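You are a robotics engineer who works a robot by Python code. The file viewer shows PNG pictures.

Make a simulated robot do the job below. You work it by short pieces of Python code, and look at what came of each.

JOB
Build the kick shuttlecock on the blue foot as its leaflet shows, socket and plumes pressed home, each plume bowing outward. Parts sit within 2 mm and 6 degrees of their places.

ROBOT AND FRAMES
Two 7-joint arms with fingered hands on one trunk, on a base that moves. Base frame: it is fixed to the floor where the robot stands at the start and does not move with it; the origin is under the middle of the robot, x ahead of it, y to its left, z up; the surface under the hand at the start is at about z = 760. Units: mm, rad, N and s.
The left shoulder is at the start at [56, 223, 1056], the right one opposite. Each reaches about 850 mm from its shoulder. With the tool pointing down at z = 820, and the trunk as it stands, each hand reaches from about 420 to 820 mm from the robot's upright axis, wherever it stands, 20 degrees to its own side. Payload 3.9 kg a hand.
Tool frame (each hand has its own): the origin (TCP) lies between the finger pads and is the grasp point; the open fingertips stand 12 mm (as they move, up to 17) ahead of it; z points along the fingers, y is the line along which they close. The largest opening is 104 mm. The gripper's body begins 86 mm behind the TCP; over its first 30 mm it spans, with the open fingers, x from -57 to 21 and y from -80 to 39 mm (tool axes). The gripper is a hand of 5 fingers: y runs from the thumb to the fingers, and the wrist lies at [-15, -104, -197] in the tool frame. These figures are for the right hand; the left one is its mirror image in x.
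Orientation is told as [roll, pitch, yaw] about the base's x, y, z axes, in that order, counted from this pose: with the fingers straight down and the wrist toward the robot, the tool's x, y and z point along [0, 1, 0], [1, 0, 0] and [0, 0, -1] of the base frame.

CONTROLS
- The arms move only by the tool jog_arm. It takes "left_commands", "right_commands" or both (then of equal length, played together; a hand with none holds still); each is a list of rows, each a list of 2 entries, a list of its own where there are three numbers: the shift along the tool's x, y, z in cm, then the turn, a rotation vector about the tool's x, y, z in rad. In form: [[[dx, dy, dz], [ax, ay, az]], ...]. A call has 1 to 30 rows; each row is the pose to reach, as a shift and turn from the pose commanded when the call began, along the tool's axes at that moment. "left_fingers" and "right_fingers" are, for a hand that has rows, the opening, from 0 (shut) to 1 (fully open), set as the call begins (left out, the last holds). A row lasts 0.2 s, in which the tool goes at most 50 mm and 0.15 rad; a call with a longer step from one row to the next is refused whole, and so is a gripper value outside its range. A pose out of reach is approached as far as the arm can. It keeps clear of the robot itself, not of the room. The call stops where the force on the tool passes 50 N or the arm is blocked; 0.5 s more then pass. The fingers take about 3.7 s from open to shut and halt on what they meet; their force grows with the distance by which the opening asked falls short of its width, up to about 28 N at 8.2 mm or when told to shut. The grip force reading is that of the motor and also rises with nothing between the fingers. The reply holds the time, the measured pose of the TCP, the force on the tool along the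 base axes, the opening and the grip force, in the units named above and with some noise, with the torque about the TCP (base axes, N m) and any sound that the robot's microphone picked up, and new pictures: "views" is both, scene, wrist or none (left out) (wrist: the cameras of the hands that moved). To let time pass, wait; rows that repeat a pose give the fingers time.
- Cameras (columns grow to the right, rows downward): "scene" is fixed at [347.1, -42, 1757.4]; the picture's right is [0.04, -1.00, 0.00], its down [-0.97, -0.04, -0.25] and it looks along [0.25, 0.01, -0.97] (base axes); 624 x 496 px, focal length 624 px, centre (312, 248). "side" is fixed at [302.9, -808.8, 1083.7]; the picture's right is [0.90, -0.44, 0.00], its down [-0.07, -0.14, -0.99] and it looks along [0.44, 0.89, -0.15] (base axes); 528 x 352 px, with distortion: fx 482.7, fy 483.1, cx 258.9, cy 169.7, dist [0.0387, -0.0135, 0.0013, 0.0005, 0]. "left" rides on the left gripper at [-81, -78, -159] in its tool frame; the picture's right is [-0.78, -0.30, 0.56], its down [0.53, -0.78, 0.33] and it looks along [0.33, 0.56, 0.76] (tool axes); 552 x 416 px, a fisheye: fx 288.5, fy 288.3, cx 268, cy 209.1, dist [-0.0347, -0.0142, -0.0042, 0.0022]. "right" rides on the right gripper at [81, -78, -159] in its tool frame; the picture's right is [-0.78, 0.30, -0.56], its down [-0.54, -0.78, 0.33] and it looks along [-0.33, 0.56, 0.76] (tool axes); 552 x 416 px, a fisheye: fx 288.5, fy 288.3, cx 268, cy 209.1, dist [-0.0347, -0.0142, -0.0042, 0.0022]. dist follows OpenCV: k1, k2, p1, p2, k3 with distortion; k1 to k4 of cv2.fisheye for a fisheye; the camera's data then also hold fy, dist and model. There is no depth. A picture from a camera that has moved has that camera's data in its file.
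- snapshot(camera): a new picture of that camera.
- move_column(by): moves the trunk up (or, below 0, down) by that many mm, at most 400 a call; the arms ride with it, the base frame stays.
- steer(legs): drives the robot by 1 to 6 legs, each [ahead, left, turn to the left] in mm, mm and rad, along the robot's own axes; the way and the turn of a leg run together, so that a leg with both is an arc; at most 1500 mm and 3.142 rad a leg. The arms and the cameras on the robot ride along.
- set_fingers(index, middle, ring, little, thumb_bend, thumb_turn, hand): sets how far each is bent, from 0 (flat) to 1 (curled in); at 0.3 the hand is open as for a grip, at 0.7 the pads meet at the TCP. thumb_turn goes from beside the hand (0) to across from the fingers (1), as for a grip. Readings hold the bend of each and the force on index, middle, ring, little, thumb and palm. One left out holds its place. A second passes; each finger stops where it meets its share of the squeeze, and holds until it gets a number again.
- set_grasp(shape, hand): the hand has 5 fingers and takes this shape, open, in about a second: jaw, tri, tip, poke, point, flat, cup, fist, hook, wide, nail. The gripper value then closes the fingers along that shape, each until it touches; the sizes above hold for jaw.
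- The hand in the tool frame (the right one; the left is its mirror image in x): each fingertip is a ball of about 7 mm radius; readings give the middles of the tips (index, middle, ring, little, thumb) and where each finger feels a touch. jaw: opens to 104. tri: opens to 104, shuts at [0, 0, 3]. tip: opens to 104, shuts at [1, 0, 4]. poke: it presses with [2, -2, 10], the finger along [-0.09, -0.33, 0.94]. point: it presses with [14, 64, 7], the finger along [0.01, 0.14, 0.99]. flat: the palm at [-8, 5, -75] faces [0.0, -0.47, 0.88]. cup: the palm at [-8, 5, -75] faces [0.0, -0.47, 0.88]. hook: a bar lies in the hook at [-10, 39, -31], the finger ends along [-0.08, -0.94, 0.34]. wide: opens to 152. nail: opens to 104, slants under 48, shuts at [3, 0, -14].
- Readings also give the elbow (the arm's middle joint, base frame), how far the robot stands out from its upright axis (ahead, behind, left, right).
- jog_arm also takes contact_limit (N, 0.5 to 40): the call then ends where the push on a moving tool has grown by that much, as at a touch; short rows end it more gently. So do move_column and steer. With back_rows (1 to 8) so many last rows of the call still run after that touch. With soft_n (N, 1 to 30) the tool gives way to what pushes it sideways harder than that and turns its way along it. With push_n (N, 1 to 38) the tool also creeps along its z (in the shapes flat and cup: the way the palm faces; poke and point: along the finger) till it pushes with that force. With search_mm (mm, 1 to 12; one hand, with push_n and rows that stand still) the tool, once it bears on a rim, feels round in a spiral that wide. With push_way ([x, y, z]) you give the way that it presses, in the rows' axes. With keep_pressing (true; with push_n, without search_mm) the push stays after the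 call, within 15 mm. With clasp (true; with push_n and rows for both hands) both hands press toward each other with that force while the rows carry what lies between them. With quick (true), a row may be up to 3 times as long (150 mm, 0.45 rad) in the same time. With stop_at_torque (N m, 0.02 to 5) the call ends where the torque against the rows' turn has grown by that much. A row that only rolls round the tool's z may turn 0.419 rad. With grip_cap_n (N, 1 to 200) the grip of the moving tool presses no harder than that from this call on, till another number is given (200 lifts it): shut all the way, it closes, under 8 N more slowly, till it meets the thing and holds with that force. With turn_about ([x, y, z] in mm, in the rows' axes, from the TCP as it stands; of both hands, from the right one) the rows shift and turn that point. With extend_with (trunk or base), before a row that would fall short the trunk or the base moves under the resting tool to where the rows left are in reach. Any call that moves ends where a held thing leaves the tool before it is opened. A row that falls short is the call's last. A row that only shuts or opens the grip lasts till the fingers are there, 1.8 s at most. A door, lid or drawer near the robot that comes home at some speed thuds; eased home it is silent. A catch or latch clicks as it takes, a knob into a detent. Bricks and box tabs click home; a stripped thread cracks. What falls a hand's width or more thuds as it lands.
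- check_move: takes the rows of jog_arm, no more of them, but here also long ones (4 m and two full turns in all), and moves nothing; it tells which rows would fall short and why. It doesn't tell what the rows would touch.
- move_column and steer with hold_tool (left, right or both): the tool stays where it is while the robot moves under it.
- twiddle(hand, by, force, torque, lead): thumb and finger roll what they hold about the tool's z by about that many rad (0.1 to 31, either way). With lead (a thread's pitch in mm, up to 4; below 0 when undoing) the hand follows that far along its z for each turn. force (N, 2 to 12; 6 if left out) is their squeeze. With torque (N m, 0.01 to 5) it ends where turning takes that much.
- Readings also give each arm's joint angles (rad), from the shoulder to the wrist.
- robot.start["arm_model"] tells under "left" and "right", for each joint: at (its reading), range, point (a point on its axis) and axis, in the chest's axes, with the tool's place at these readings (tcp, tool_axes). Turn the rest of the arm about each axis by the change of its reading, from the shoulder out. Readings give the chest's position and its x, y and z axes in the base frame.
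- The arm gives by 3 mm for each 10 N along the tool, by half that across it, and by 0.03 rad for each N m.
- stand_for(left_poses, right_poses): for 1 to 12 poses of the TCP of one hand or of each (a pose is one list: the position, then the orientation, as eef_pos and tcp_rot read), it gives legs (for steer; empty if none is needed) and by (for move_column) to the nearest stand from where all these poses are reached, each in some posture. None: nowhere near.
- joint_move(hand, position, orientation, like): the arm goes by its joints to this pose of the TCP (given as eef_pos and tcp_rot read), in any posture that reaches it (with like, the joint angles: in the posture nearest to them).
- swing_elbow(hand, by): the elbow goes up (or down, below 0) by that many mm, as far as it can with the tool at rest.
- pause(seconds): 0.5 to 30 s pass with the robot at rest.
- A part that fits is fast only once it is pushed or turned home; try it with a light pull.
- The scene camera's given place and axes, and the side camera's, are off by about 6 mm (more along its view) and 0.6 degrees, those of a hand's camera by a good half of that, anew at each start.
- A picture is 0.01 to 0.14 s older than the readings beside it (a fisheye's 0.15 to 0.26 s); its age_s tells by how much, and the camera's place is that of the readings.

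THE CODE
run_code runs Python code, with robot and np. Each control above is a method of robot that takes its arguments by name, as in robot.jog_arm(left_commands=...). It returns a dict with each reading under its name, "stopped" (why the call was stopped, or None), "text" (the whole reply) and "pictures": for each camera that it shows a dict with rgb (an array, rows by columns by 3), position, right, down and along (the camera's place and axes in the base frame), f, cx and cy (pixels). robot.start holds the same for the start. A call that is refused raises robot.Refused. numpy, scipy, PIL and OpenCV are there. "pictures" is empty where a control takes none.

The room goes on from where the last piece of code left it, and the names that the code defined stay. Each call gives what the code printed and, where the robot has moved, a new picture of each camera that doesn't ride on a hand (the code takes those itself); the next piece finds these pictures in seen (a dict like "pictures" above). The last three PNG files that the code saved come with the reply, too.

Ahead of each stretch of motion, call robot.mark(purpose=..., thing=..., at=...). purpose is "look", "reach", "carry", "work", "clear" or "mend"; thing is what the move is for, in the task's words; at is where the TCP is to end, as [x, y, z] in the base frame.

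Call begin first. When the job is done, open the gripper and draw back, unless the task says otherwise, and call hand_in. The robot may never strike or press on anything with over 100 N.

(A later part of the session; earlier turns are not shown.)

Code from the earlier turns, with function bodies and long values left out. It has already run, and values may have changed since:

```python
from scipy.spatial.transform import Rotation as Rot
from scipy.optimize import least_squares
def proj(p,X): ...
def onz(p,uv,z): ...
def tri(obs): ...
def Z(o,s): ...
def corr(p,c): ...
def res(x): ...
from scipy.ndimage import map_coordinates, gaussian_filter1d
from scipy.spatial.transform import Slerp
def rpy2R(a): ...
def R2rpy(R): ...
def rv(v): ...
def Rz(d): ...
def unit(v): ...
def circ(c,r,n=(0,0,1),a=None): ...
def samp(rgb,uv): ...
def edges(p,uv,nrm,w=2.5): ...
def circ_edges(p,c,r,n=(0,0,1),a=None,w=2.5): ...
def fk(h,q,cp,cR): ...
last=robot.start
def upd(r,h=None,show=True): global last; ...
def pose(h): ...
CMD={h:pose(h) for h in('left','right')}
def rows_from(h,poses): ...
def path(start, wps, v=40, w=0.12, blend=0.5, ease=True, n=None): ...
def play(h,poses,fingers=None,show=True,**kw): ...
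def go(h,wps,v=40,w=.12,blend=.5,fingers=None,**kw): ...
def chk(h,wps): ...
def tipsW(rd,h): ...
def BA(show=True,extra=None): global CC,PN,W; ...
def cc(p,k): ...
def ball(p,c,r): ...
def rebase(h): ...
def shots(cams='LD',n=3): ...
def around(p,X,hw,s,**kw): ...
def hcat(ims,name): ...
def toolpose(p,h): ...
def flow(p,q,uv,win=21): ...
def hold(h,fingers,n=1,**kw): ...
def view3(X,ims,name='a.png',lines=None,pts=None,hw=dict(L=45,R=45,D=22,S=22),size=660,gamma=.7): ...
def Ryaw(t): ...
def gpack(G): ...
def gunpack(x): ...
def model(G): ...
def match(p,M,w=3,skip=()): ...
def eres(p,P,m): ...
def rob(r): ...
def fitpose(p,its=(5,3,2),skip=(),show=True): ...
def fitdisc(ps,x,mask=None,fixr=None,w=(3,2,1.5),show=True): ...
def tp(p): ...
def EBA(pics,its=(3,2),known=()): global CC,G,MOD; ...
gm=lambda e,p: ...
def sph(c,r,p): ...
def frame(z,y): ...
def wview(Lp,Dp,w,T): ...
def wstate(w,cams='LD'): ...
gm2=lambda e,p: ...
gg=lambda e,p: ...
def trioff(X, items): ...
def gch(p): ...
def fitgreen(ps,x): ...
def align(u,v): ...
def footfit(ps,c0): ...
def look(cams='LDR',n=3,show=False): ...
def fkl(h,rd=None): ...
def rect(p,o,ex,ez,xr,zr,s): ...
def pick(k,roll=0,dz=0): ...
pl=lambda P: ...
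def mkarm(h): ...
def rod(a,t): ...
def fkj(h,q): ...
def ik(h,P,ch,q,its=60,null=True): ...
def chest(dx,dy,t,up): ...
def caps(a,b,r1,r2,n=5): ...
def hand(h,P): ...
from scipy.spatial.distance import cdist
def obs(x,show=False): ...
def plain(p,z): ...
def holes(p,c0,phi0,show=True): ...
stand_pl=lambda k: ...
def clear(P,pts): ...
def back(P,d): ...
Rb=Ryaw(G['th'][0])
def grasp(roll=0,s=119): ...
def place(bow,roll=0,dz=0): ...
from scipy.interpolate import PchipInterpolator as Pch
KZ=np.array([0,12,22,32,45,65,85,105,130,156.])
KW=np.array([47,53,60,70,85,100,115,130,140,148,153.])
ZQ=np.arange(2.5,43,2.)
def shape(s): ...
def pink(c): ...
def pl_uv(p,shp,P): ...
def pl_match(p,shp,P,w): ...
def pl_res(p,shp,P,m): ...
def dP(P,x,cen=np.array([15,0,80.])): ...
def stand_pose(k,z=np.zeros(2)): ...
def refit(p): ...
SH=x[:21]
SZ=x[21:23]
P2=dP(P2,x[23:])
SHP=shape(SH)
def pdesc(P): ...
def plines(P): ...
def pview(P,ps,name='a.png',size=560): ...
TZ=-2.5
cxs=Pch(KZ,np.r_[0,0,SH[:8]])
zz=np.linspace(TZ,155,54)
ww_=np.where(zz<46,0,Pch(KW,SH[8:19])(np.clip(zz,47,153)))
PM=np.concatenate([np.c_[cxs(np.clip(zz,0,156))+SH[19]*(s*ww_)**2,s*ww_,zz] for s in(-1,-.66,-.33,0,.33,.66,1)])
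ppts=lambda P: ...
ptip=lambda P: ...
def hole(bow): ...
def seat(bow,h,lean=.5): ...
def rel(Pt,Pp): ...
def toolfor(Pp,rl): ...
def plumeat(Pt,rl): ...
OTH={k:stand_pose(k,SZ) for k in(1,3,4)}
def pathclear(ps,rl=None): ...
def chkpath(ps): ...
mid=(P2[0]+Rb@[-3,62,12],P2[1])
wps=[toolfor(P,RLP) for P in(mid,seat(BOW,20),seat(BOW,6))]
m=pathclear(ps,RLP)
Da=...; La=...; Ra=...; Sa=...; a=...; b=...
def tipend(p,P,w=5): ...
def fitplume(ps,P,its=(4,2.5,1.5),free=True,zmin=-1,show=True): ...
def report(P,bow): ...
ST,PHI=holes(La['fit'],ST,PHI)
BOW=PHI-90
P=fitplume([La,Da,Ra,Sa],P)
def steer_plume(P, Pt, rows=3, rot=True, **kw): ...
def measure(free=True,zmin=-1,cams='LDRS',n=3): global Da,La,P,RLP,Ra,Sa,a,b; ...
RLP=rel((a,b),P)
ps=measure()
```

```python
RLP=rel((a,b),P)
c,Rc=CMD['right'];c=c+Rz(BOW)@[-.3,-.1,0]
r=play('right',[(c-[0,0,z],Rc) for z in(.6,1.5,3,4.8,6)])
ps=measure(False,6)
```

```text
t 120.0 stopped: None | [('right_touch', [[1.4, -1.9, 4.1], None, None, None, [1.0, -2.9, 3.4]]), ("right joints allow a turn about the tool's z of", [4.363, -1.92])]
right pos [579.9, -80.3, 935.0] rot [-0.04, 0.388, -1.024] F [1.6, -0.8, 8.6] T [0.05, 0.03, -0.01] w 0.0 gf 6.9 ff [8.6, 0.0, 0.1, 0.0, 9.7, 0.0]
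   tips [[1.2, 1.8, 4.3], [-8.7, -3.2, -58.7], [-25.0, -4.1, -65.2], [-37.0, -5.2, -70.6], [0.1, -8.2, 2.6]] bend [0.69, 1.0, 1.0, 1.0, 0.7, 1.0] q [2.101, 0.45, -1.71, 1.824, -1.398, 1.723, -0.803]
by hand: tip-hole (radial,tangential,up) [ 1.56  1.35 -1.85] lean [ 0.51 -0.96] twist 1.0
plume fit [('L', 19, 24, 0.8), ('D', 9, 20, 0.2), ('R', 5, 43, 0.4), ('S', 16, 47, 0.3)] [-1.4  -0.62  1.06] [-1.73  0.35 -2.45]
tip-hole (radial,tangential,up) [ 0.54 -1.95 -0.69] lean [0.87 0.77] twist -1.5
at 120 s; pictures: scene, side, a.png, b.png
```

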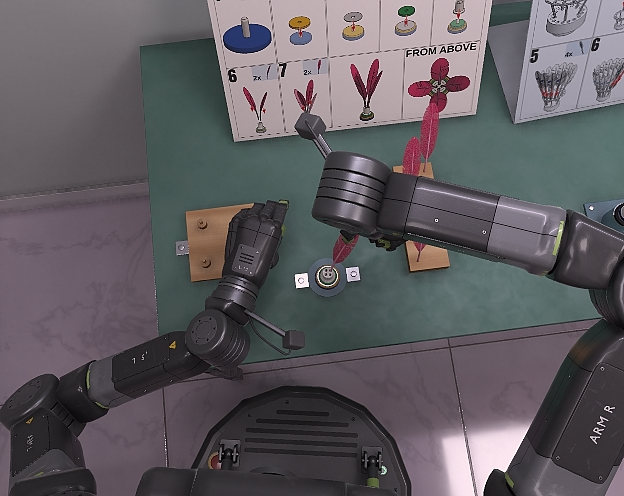

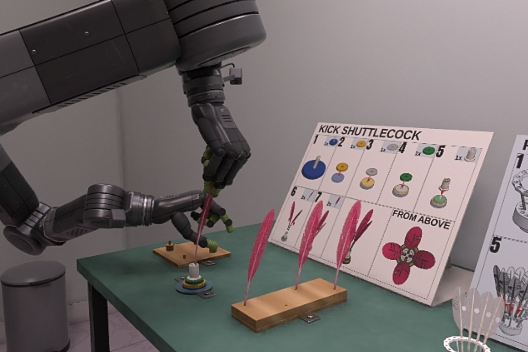

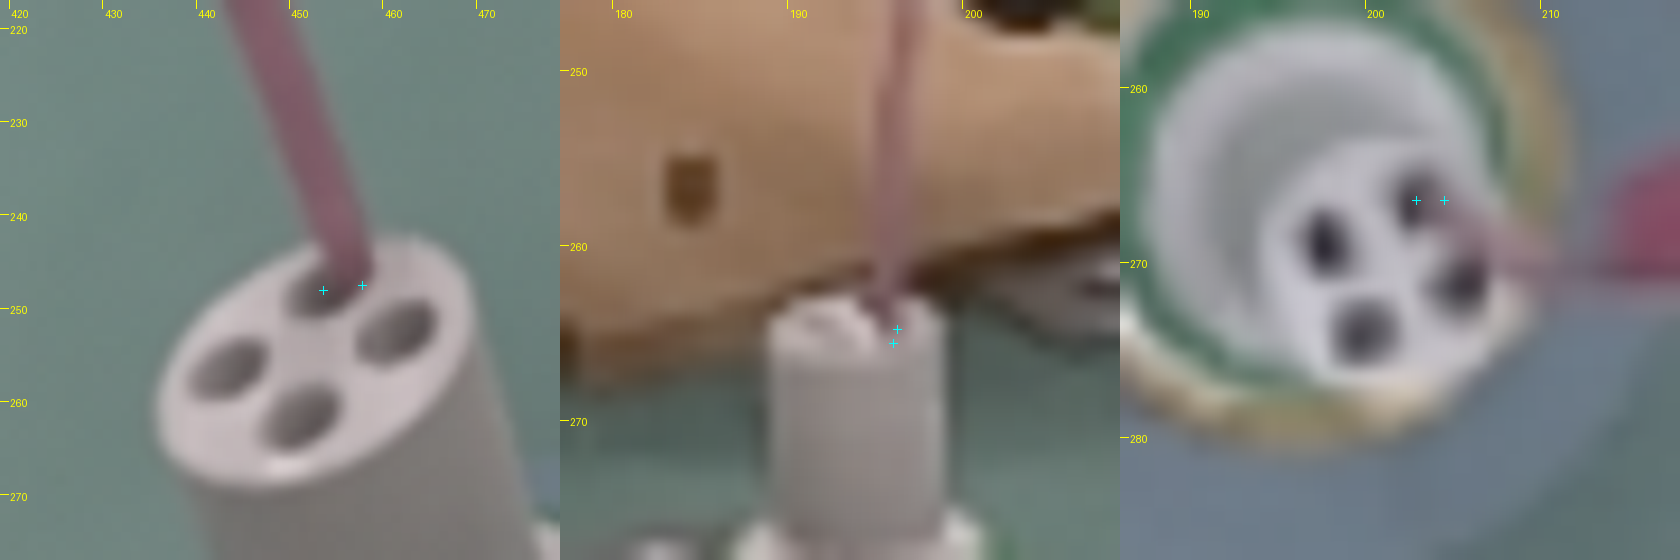

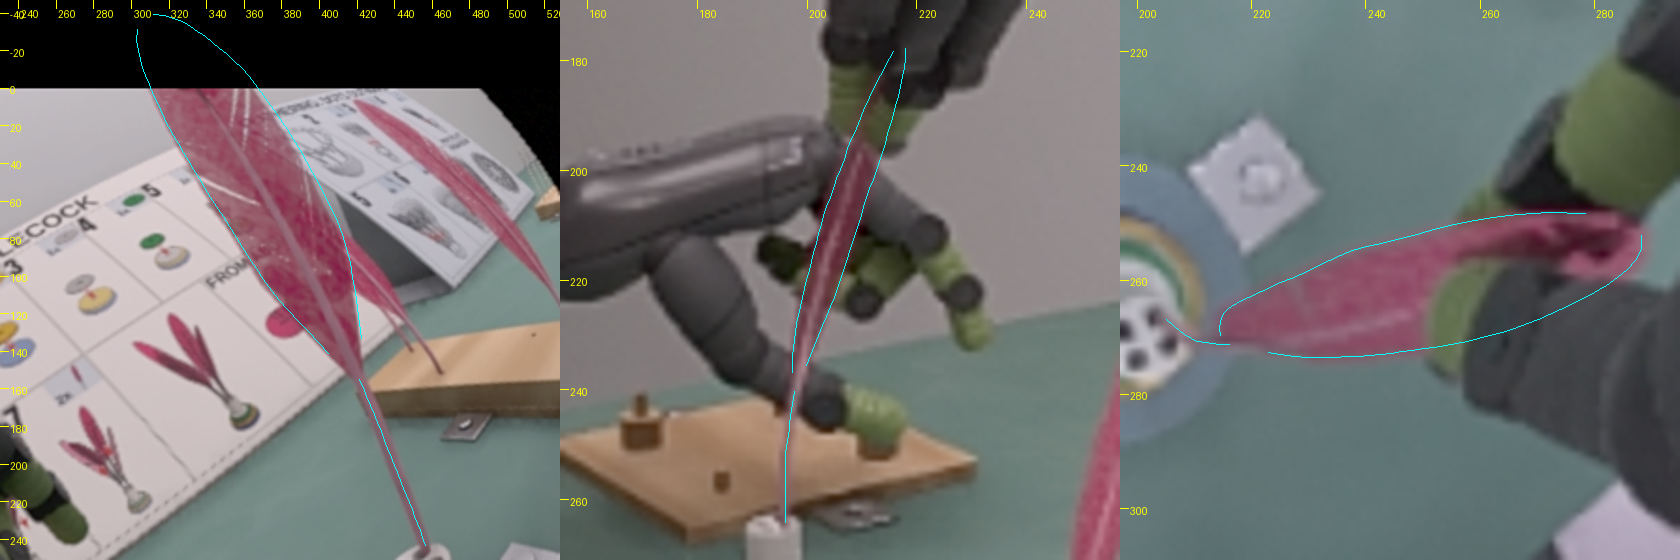

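```python
def barcentre(p,X0,X1,w=4):
    # centre line of the quill between two points, from both of its edges
    ts=np.linspace(0,1,9);X=X0+np.outer(ts,X1-X0);u=proj(p,X);d=unit(u[-1]-u[0]);n=np.array([d[1],-d[0]])
    sd=unit(np.cross(X1-X0,X0-p['position']));hw=abs((proj(p,X[4]+1.6*sd)[0]-u[4])@n)
    t=np.arange(-w-hw-3,w+hw+3,.05);c=samp(p['rgb'],u[:,None]+t[None,:,None]*n).mean(0)
    s=(c[:,0]+c[:,2]-2*c[:,1]) if p['k']=='L' else -c[:,1]+.5*(c[:,0]+c[:,2])
    f=lambda o:np.interp(o,t,s);o=np.arange(-w,w,.05)
    sc=sum(f(o+k*hw) for k in np.linspace(-1,1,9))/9-sum(f(o+sg*(hw+k)) for sg in(1,-1) for k in(.3,.8,1.3,1.8))/8
    i=sc.argmax();return X[4],u[4]+o[i]*n,n,sc[i]
def localtip(P,show=True,free=True):
    t0=ptip(P);ax=P[1][:,2];z0=max(3,ST[2]+4-t0[2])
    B=[(La['fit'],barcentre(La['fit'],t0+z0*ax,t0+(z0+8)*ax),.15),(Da['fit'],barcentre(Da['fit'],t0+(z0+4)*ax,t0+(z0+17)*ax,1.5),.15)]
    e,d,g=tipend(La['fit'],P)
    f=lambda x:np.r_[[(proj(p,bb[0]+x)[0]-bb[1])@bb[2]/s for p,bb,s in B],((proj(La['fit'],t0+x)[0]-e)@d/.4) if free else x[2]]
    x=least_squares(f,np.zeros(3)).x
    if show:print('local: tip-hole',(t0+x-hole(BOW))@Rz(BOW),'contrast',[round(bb[3],1) for _,bb,_ in B],round(g,1))
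    return P[0]+x,P[1]
c,Rc=CMD['right']
robot.mark(purpose='mend',thing='first plume',at=(c+[0,0,6]).tolist())
r=play('right',[(c+[0,0,z],Rc) for z in(3,6)])
ps=measure();ST,PHI=holes(La['fit'],ST,PHI);BOW=PHI-90;Pl=localtip(P)
```

```text
t 120.8 stopped: None | [('right_touch', [[1.2, -1.9, 4.6], None, None, None, [1.0, -2.8, 3.1]]), ("right joints allow a turn about the tool's z of", [4.363, -1.92])]
right pos [579.3, -79.2, 936.3] rot [-0.042, 0.387, -1.024] F [-0.2, 0.6, -0.1] T [0.0, 0.04, -0.01] w 0.0 gf 7.0 ff [8.1, 0.0, 0.0, 0.1, 8.2, 0.0]
   tips [[0.9, 3.1, 3.3], [-8.7, -3.2, -58.7], [-25.0, -4.1, -65.2], [-37.0, -5.2, -70.6], [0.1, -8.2, 2.6]] bend [0.69, 1.0, 1.0, 1.0, 0.7, 1.0] q [2.105, 0.449, -1.705, 1.822, -1.391, 1.728, -0.805]
by hand: tip-hole (radial,tangential,up) [ 0.8   1.21 -1.01] lean [ 0.56 -0.86] twist 1.0
plume fit [('L', 21, 22, 0.5), ('D', 6, 19, 0.4), ('R', 5, 40, 0.5), ('S', 17, 52, 0.4)] [-1.01 -0.73  0.26] [-1.27 -0.11 -0.71]
tip-hole (radial,tangential,up) [ 0.81 -1.67 -0.79] lean [0.44 0.41] twist 0.3
holes [553.6  -47.91] 42.77278562282278 [4.59 2.17] 78 0.5983423408422484
local: tip-hole [ 0.61 -1.65 -0.59] contrast [np.float64(41.6), np.float64(6.2)] 5.6
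at 121 s; pictures: scene, side, a.png, b.png
```

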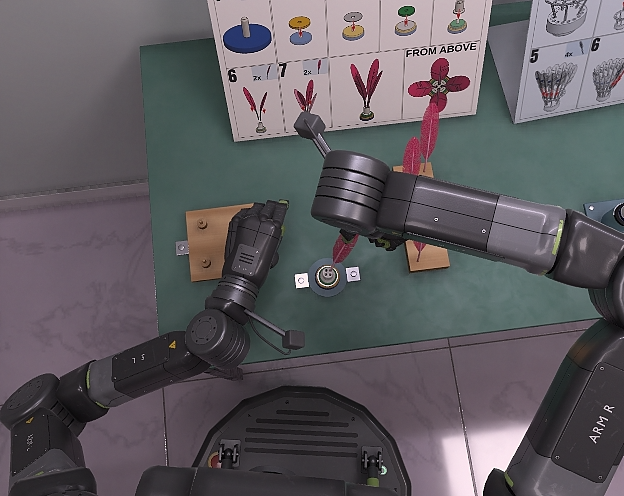

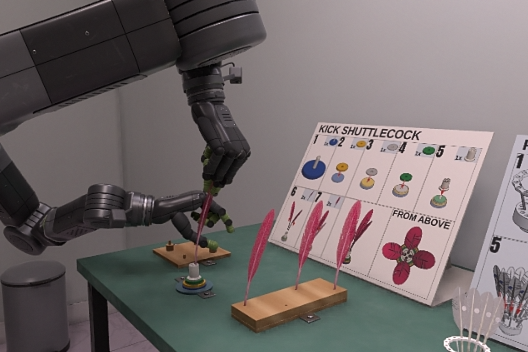

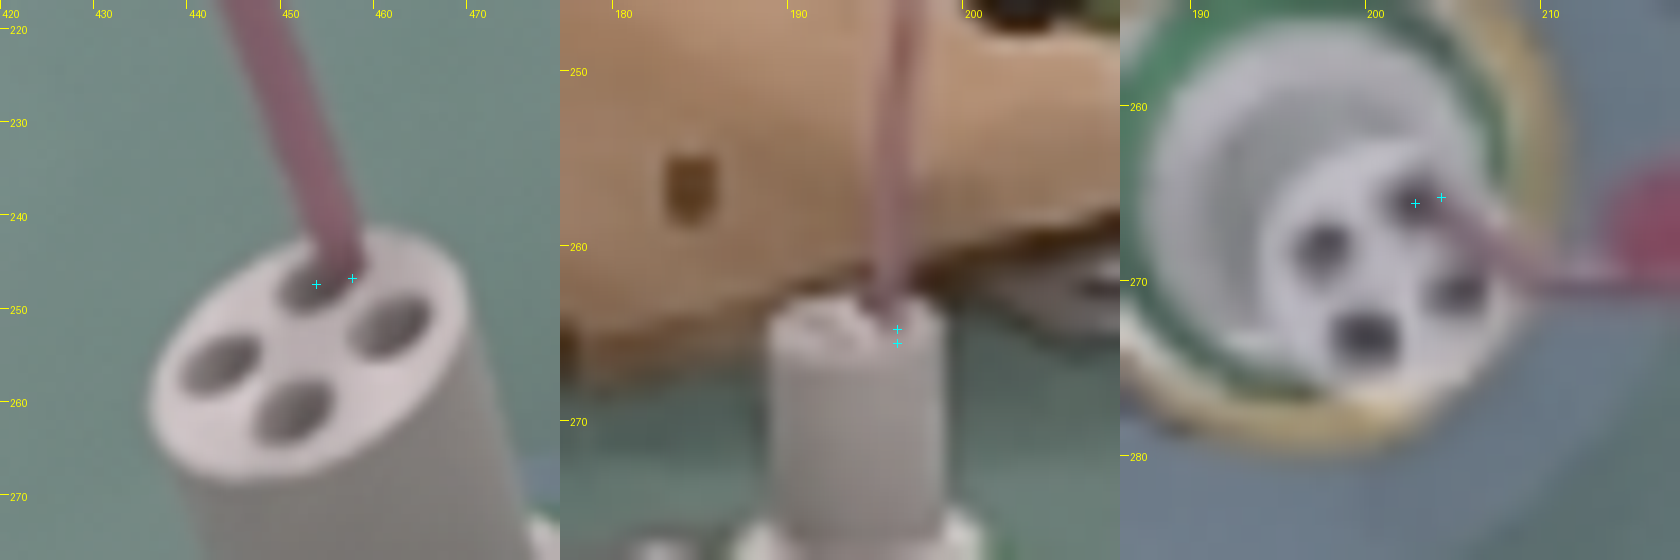

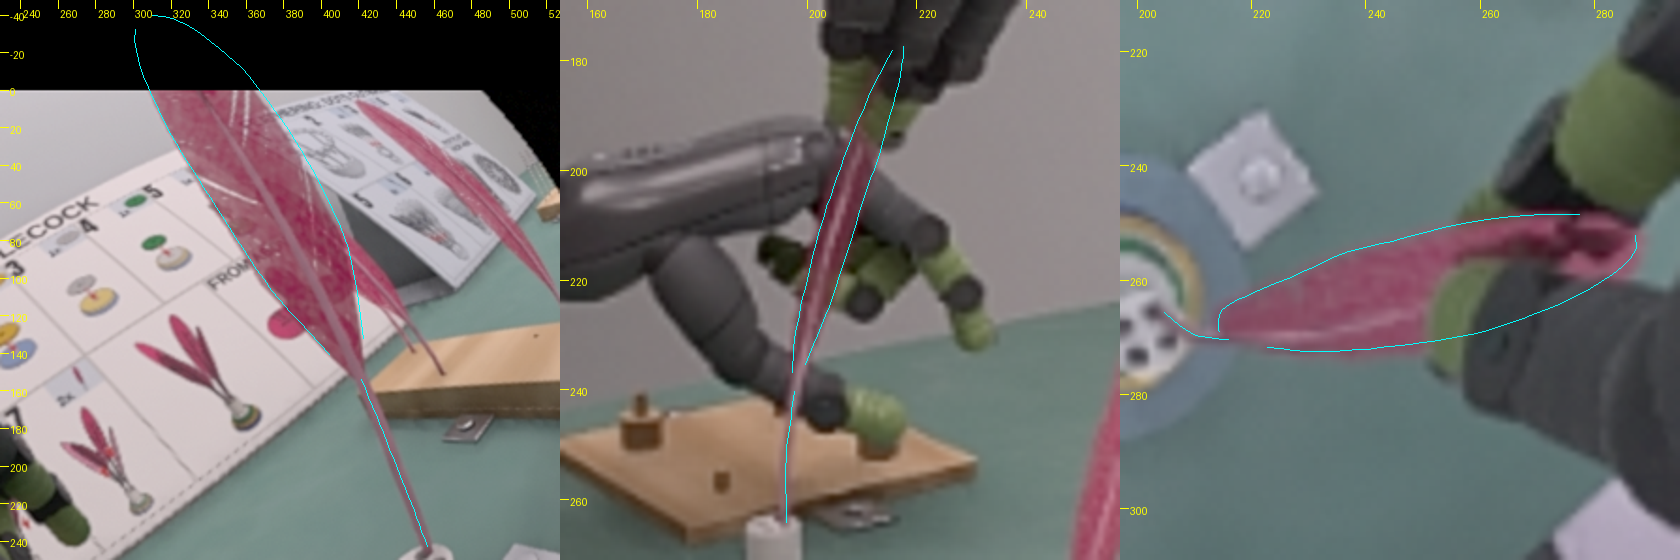

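```python
La,Da,Ra=look('LDR',8);ST,PHI=holes(La['fit'],ST,PHI);BOW=PHI-90;Pl=localtip(P)
t0=ptip(Pl)+[0,0,.85]
hl=[circ(hole(BOW+90*k),2.15) for k in range(4)]
hcat([around(La['fit'],hole(BOW)+[0,0,2],14,30,grid=5,gamma=.7),around(La['fit'],hole(BOW)+[0,0,2],14,30,grid=5,gamma=.7,lines=[proj(La['fit'],l) for l in hl+[circ(t0,1.2),circ(t0+[0,0,3],1.6),circ(t0+[0,0,7],1.6)]])],'a.png')
hcat([around(Ra['fit'],hole(BOW),10,42,grid=5,gamma=.7,lines=[proj(Ra['fit'],l) for l in hl+[np.r_[[t0],plines(Pl)[0]]]]),around(Da['fit'],hole(BOW)+[0,0,18],14,30,grid=5,gamma=.7,lines=[proj(Da['fit'],l) for l in [circ(ST,8.6),np.r_[[t0],plines(Pl)[0]]]])],'b.png')
```

```text
holes [553.61 -47.91] 42.808008179175246 [4.59 2.17] 78 0.6003655674668453
local: tip-hole [ 0.6  -1.64 -0.42] contrast [np.float64(40.8), np.float64(5.9)] 5.5
at 121 s; pictures: a.png, b.png
```

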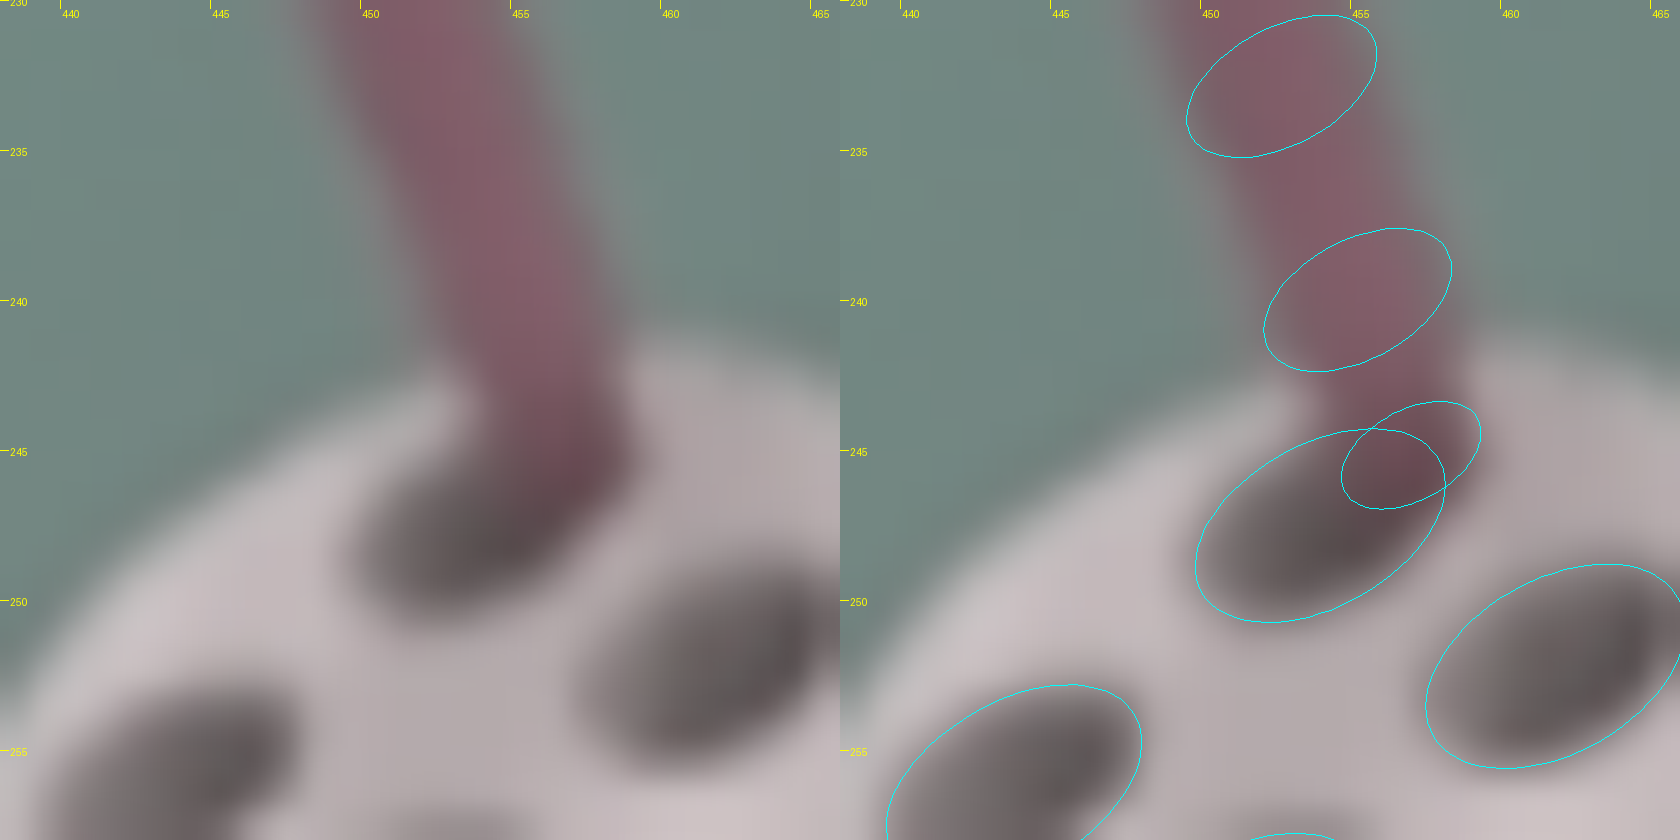

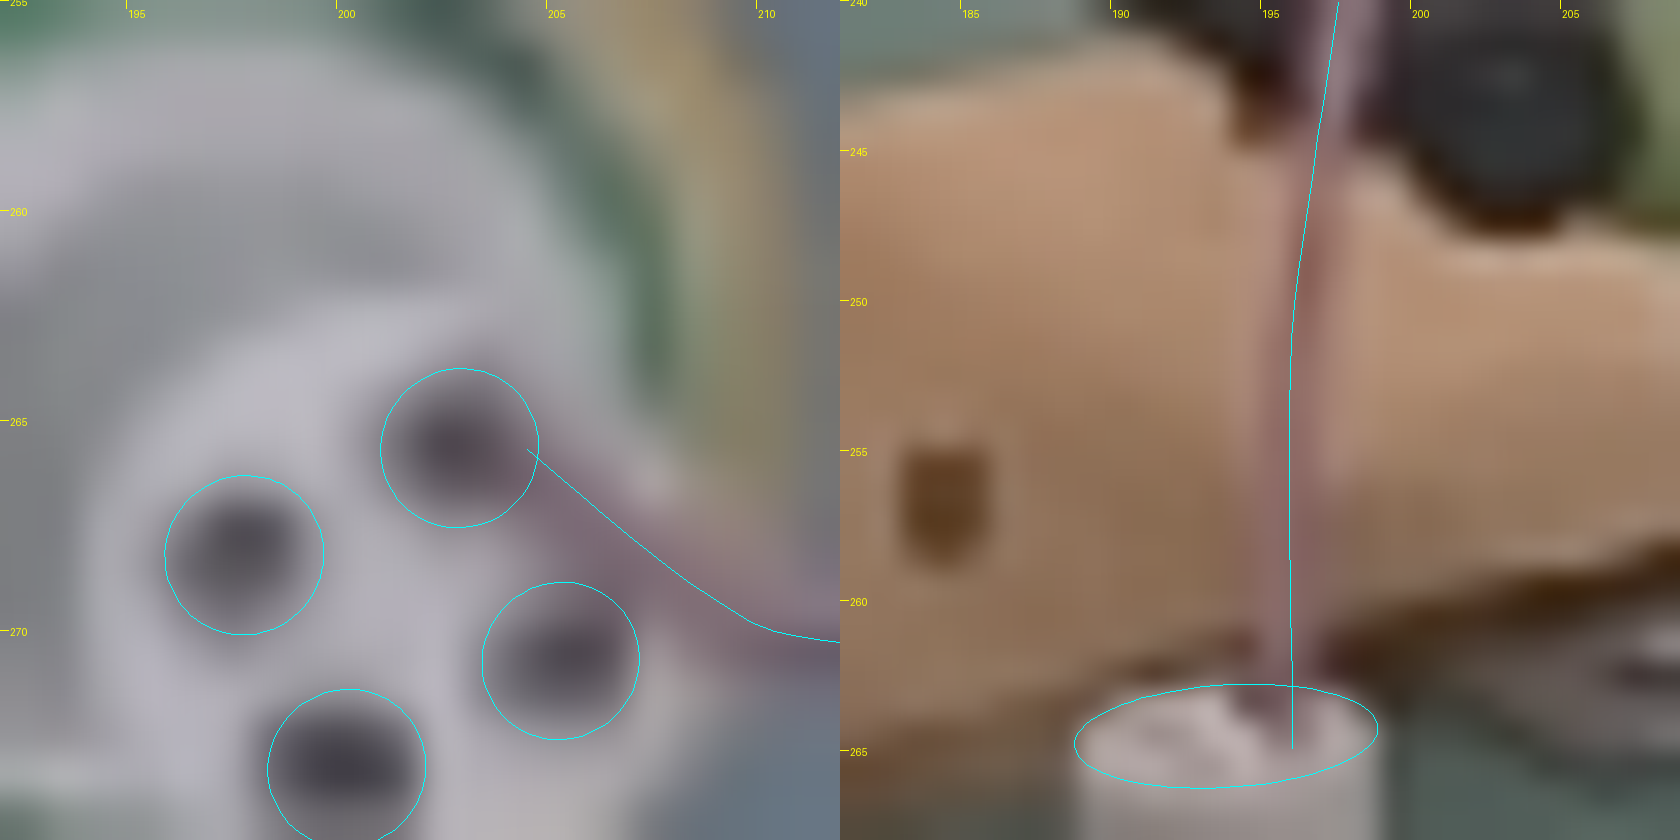

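```python
def fine(free=True,n=5):
    global La,Da,Ra,Sa,P,Pl,RLP,a,b,ST,PHI,BOW
    La,Da,Ra,Sa=ps=look('LDR',n)+look('S',2);a,b=tp(Ra);P0=plumeat((a,b),RLP)
    P=fitplume(ps,P0,free=free,zmin=-1 if free else ST[2]-P0[0][2]+3,show=False)
    print('by hand: ',end='');report(P0,BOW);print('fit:     ',end='');report(P,BOW)
    Pl=localtip(P,free=free);t0=ptip(Pl)+[0,0,.85];hl=[circ(hole(BOW+90*k),2.15) for k in range(4)];ql=np.r_[[t0],plines(Pl)[0]]
    hcat([around(La['fit'],hole(BOW)+[0,0,3],16,17.5,grid=5,gamma=.7,lines=[proj(La['fit'],l) for l in hl[:1]+[circ(t0,1.2)]]),
      around(Ra['fit'],hole(BOW),10,28,grid=5,gamma=.7,lines=[proj(Ra['fit'],l) for l in hl+[ql]]),
      around(Da['fit'],hole(BOW)+[0,0,16],14,20,grid=5,gamma=.7,lines=[proj(Da['fit'],l) for l in [hl[0],ql]])],'a.png')
    pview(P,[La,Da,Ra],'b.png')
RLP=rel((a,b),Pl);f0=fkl('right')
c,Rc=CMD['right']
robot.mark(purpose='carry',thing='first plume',at=(c-[0,0,14]).tolist())
r=play('right',[(c+Rz(BOW)@[-.15,.7,.5],Rc),(c+Rz(BOW)@[-.3,1.75,.3],Rc)],show=False)
fine();print((fkl('right')[0]-f0[0])@Rz(BOW),last['right_joint angles'])
```

```text
by hand: tip-hole (radial,tangential,up) [ 1.04 -1.55  1.08] lean [0.42 0.47] twist 0.5
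fit:     tip-hole (radial,tangential,up) [ 1.41 -1.21  0.21] lean [0.29 0.35] twist 1.0
local: tip-hole [ 1.04 -1.24  0.47] contrast [np.float64(41.0), np.float64(6.1)] 7.4
[-0.22  1.35  0.45] [2.105, 0.445, -1.705, 1.817, -1.391, 1.728, -0.806]
at 121 s; pictures: scene, side, a.png, b.png
```

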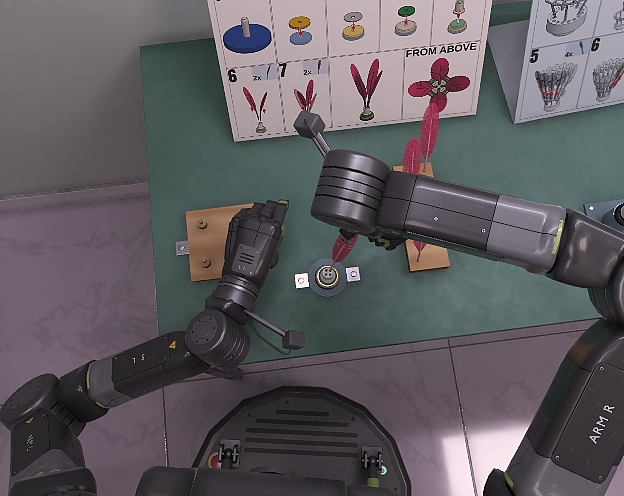

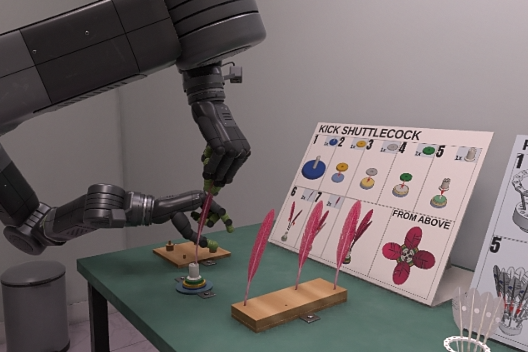

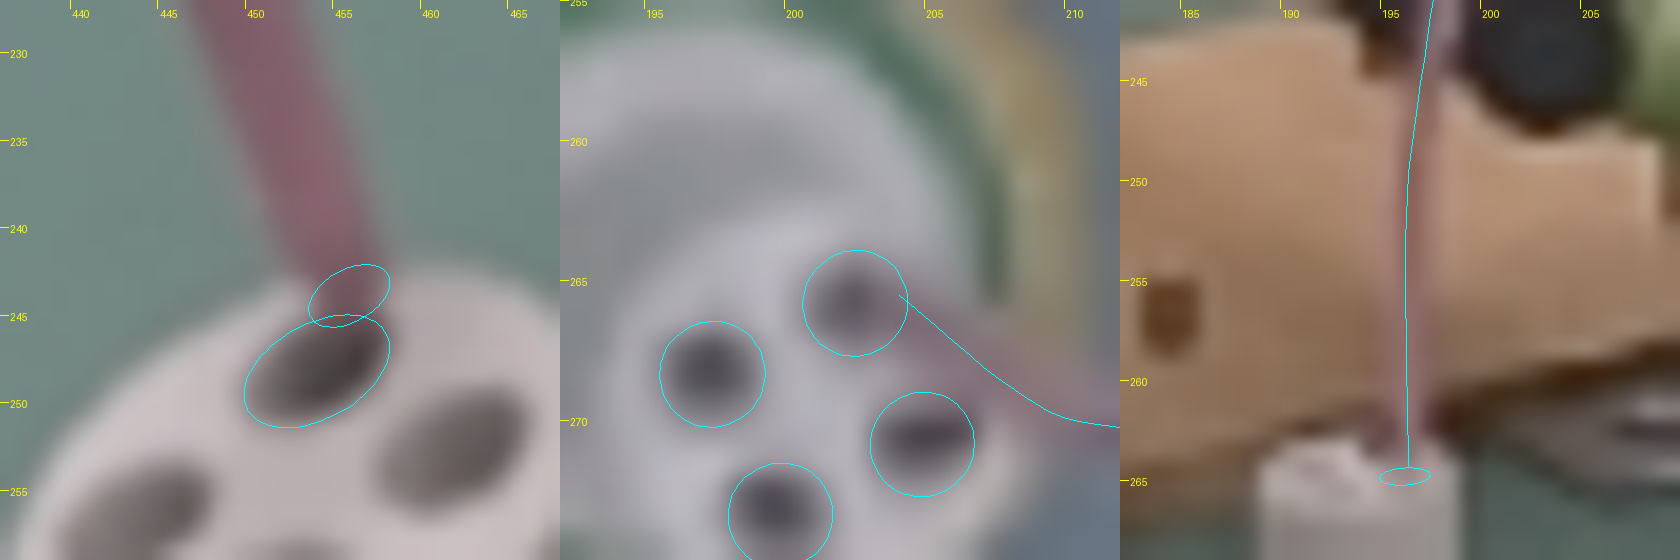

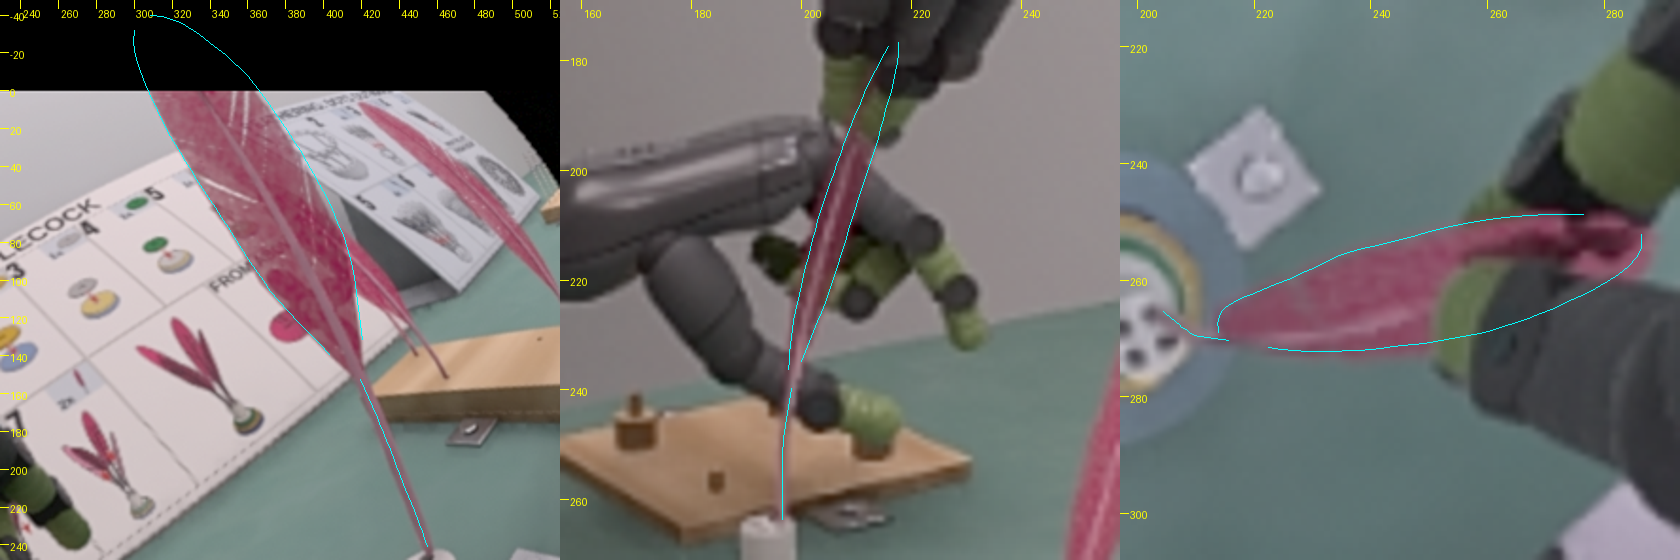

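```python
def nudge(d,free=True,rows=1,**kw):
    global RLP
    RLP=rel((a,b),Pl);f0=fkl('right');c,Rc=CMD['right']
    r=play('right',[(c+Rz(BOW)@d*(i+1)/rows,Rc) for i in range(rows)],show=False,**kw)
    print('stopped',r['stopped'],'F',r['right_ft_force'],'heard',r.get('heard'),'fk moved',(fkl('right')[0]-f0[0])@Rz(BOW),last['right_joint angles'])
    fine(free);return r
r=nudge([-.5,1.3,-.5])
```

```text
stopped None F [-0.2, -0.2, 0.3] heard None fk moved [ 0.93  1.32 -0.2 ] [2.103, 0.442, -1.705, 1.81, -1.393, 1.73, -0.808]
by hand: tip-hole (radial,tangential,up) [0.79 0.15 0.41] lean [0.25 0.33] twist 1.0
fit:     tip-hole (radial,tangential,up) [1.25 0.29 0.09] lean [0.24 0.18] twist 1.9
local: tip-hole [1.05 0.29 0.28] contrast [np.float64(41.6), np.float64(5.9)] 8.9
at 122 s; pictures: scene, side, a.png, b.png
```

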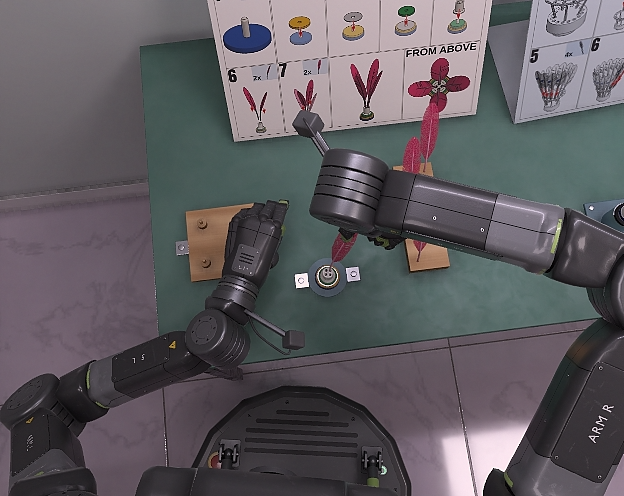

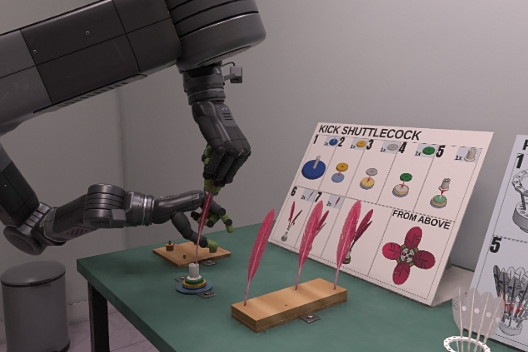

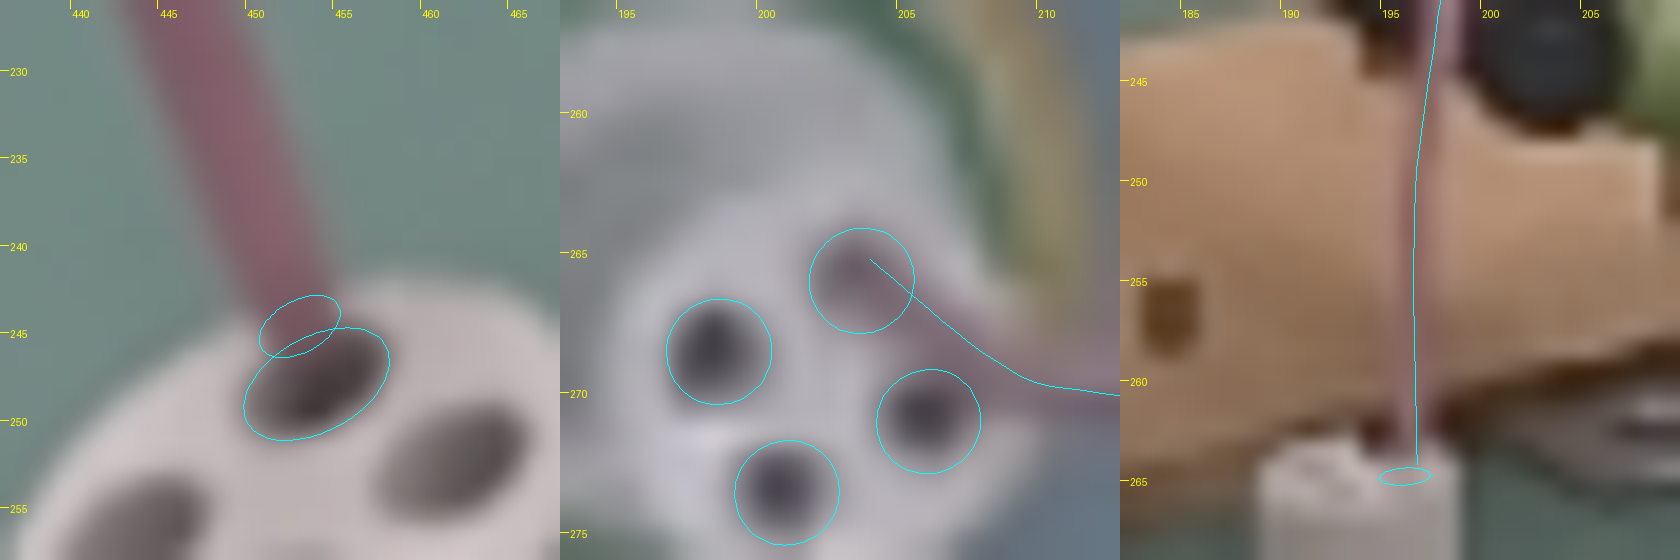

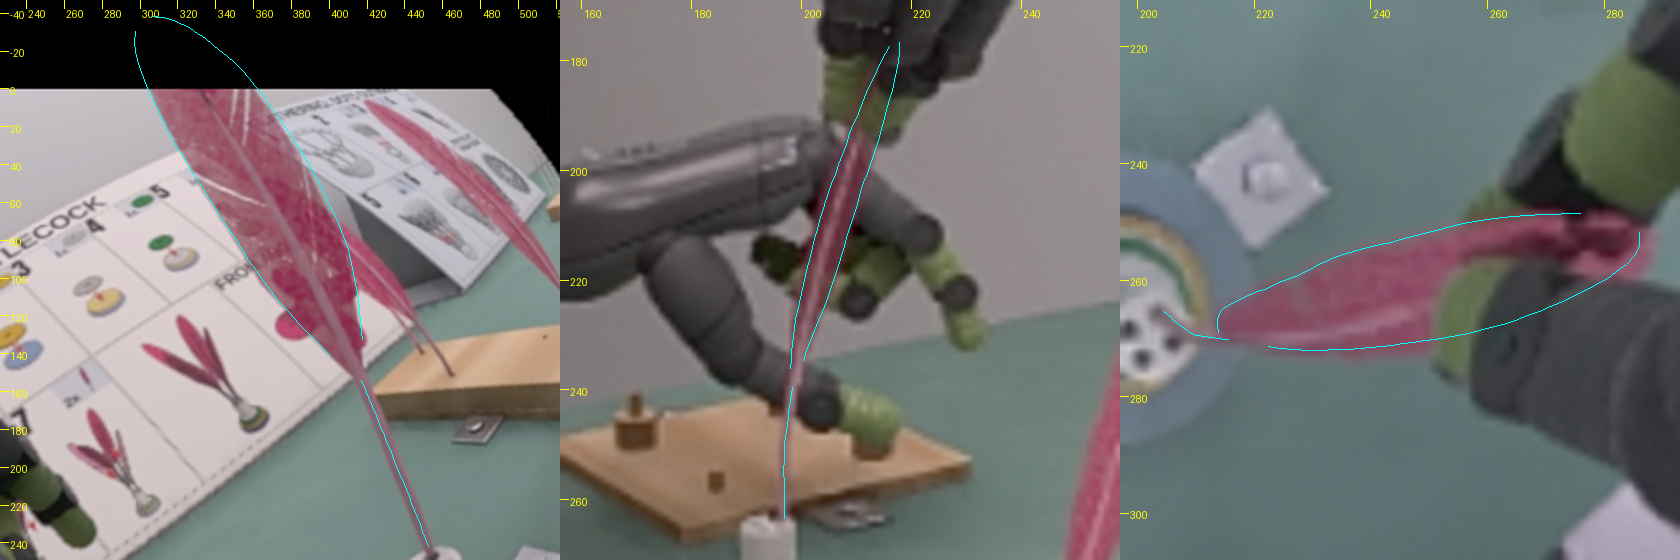

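```python
r=nudge([-.9,-.2,-.7])
```

```text
stopped None F [0.2, -0.1, 0.4] heard None fk moved [-2.27  0.22 -1.31] [2.101, 0.438, -1.705, 1.813, -1.393, 1.728, -0.803]
by hand: tip-hole (radial,tangential,up) [ 0.33  2.   -0.32] lean [0.24 0.1 ] twist 1.9
fit:     tip-hole (radial,tangential,up) [0.54 1.72 0.2 ] lean [0.31 0.22] twist 1.3
local: tip-hole [-0.38  1.47  1.04] contrast [np.float64(42.2), np.float64(5.7)] 7.6
at 122 s; pictures: scene, side, a.png, b.png
```

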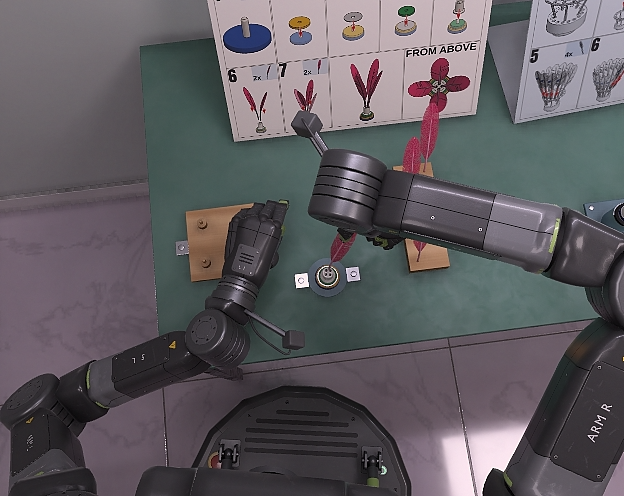

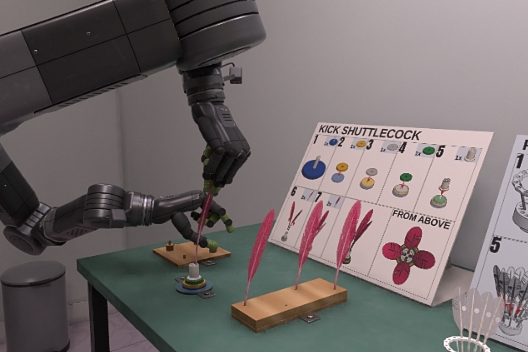

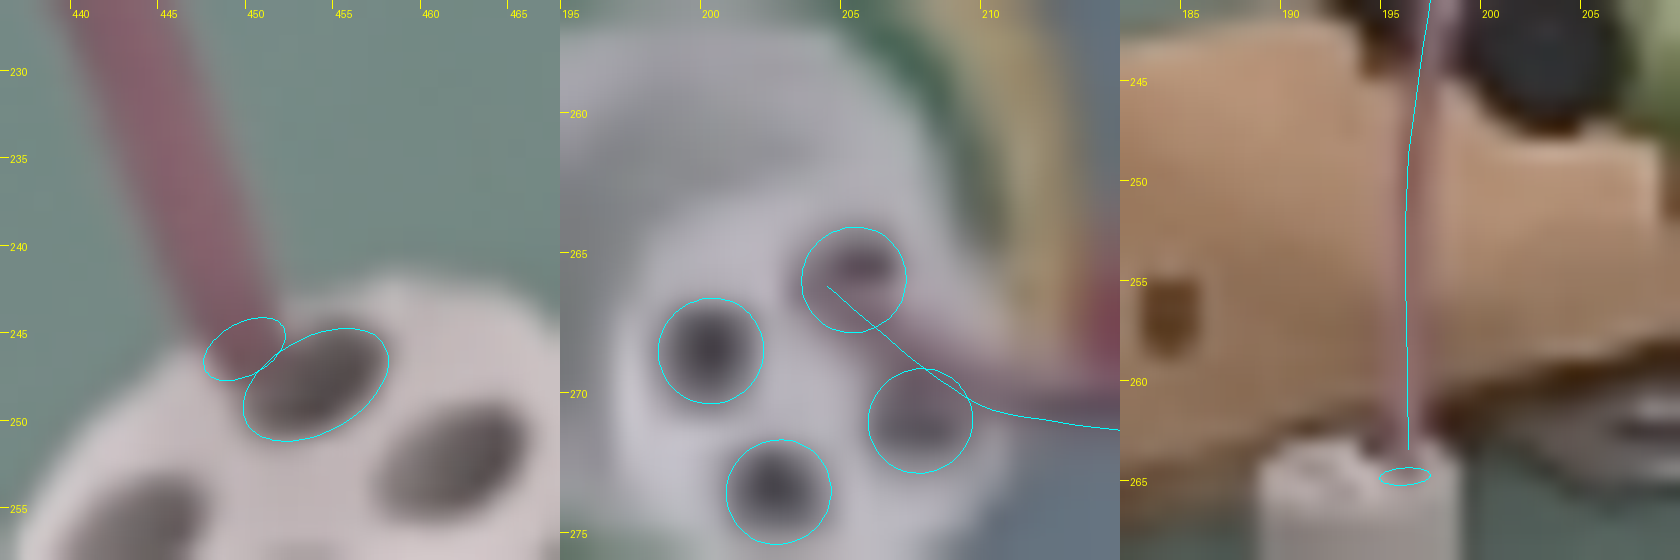

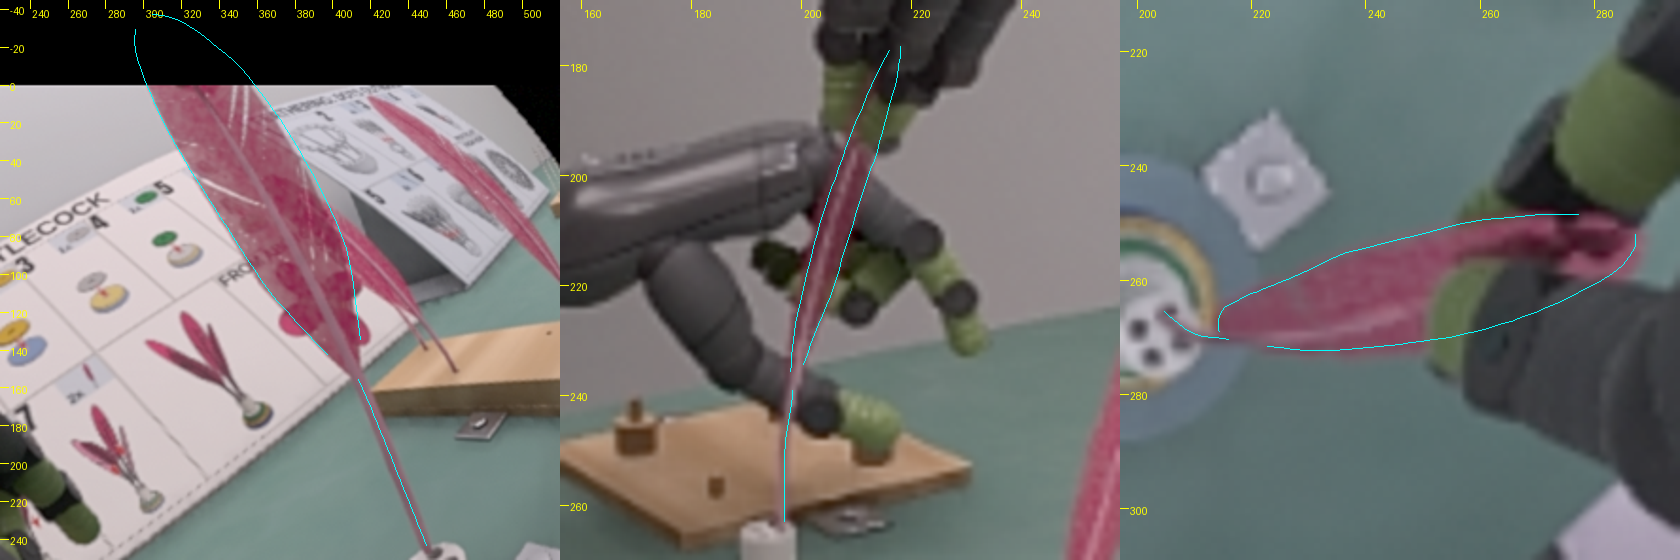

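```python
f0=fkl('right');r=upd(robot.pause(seconds=.8),'right',False);print((fkl('right')[0]-f0[0])@Rz(BOW),last['right_joint angles'],r.get('right_mean force'));fine()
```

```text
[ 0.07 -0.06 -0.01] [2.101, 0.438, -1.705, 1.813, -1.393, 1.728, -0.803] [-0.21, 0.01, 0.22]
by hand: tip-hole (radial,tangential,up) [-0.44  1.7  -0.95] lean [0.31 0.11] twist 1.9
fit:     tip-hole (radial,tangential,up) [-0.71  1.57  0.07] lean [0.6  0.39] twist -0.4
local: tip-hole [-1.06  1.52  0.43] contrast [np.float64(41.1), np.float64(6.3)] 5.1
at 123 s; pictures: scene, side, a.png, b.png
```

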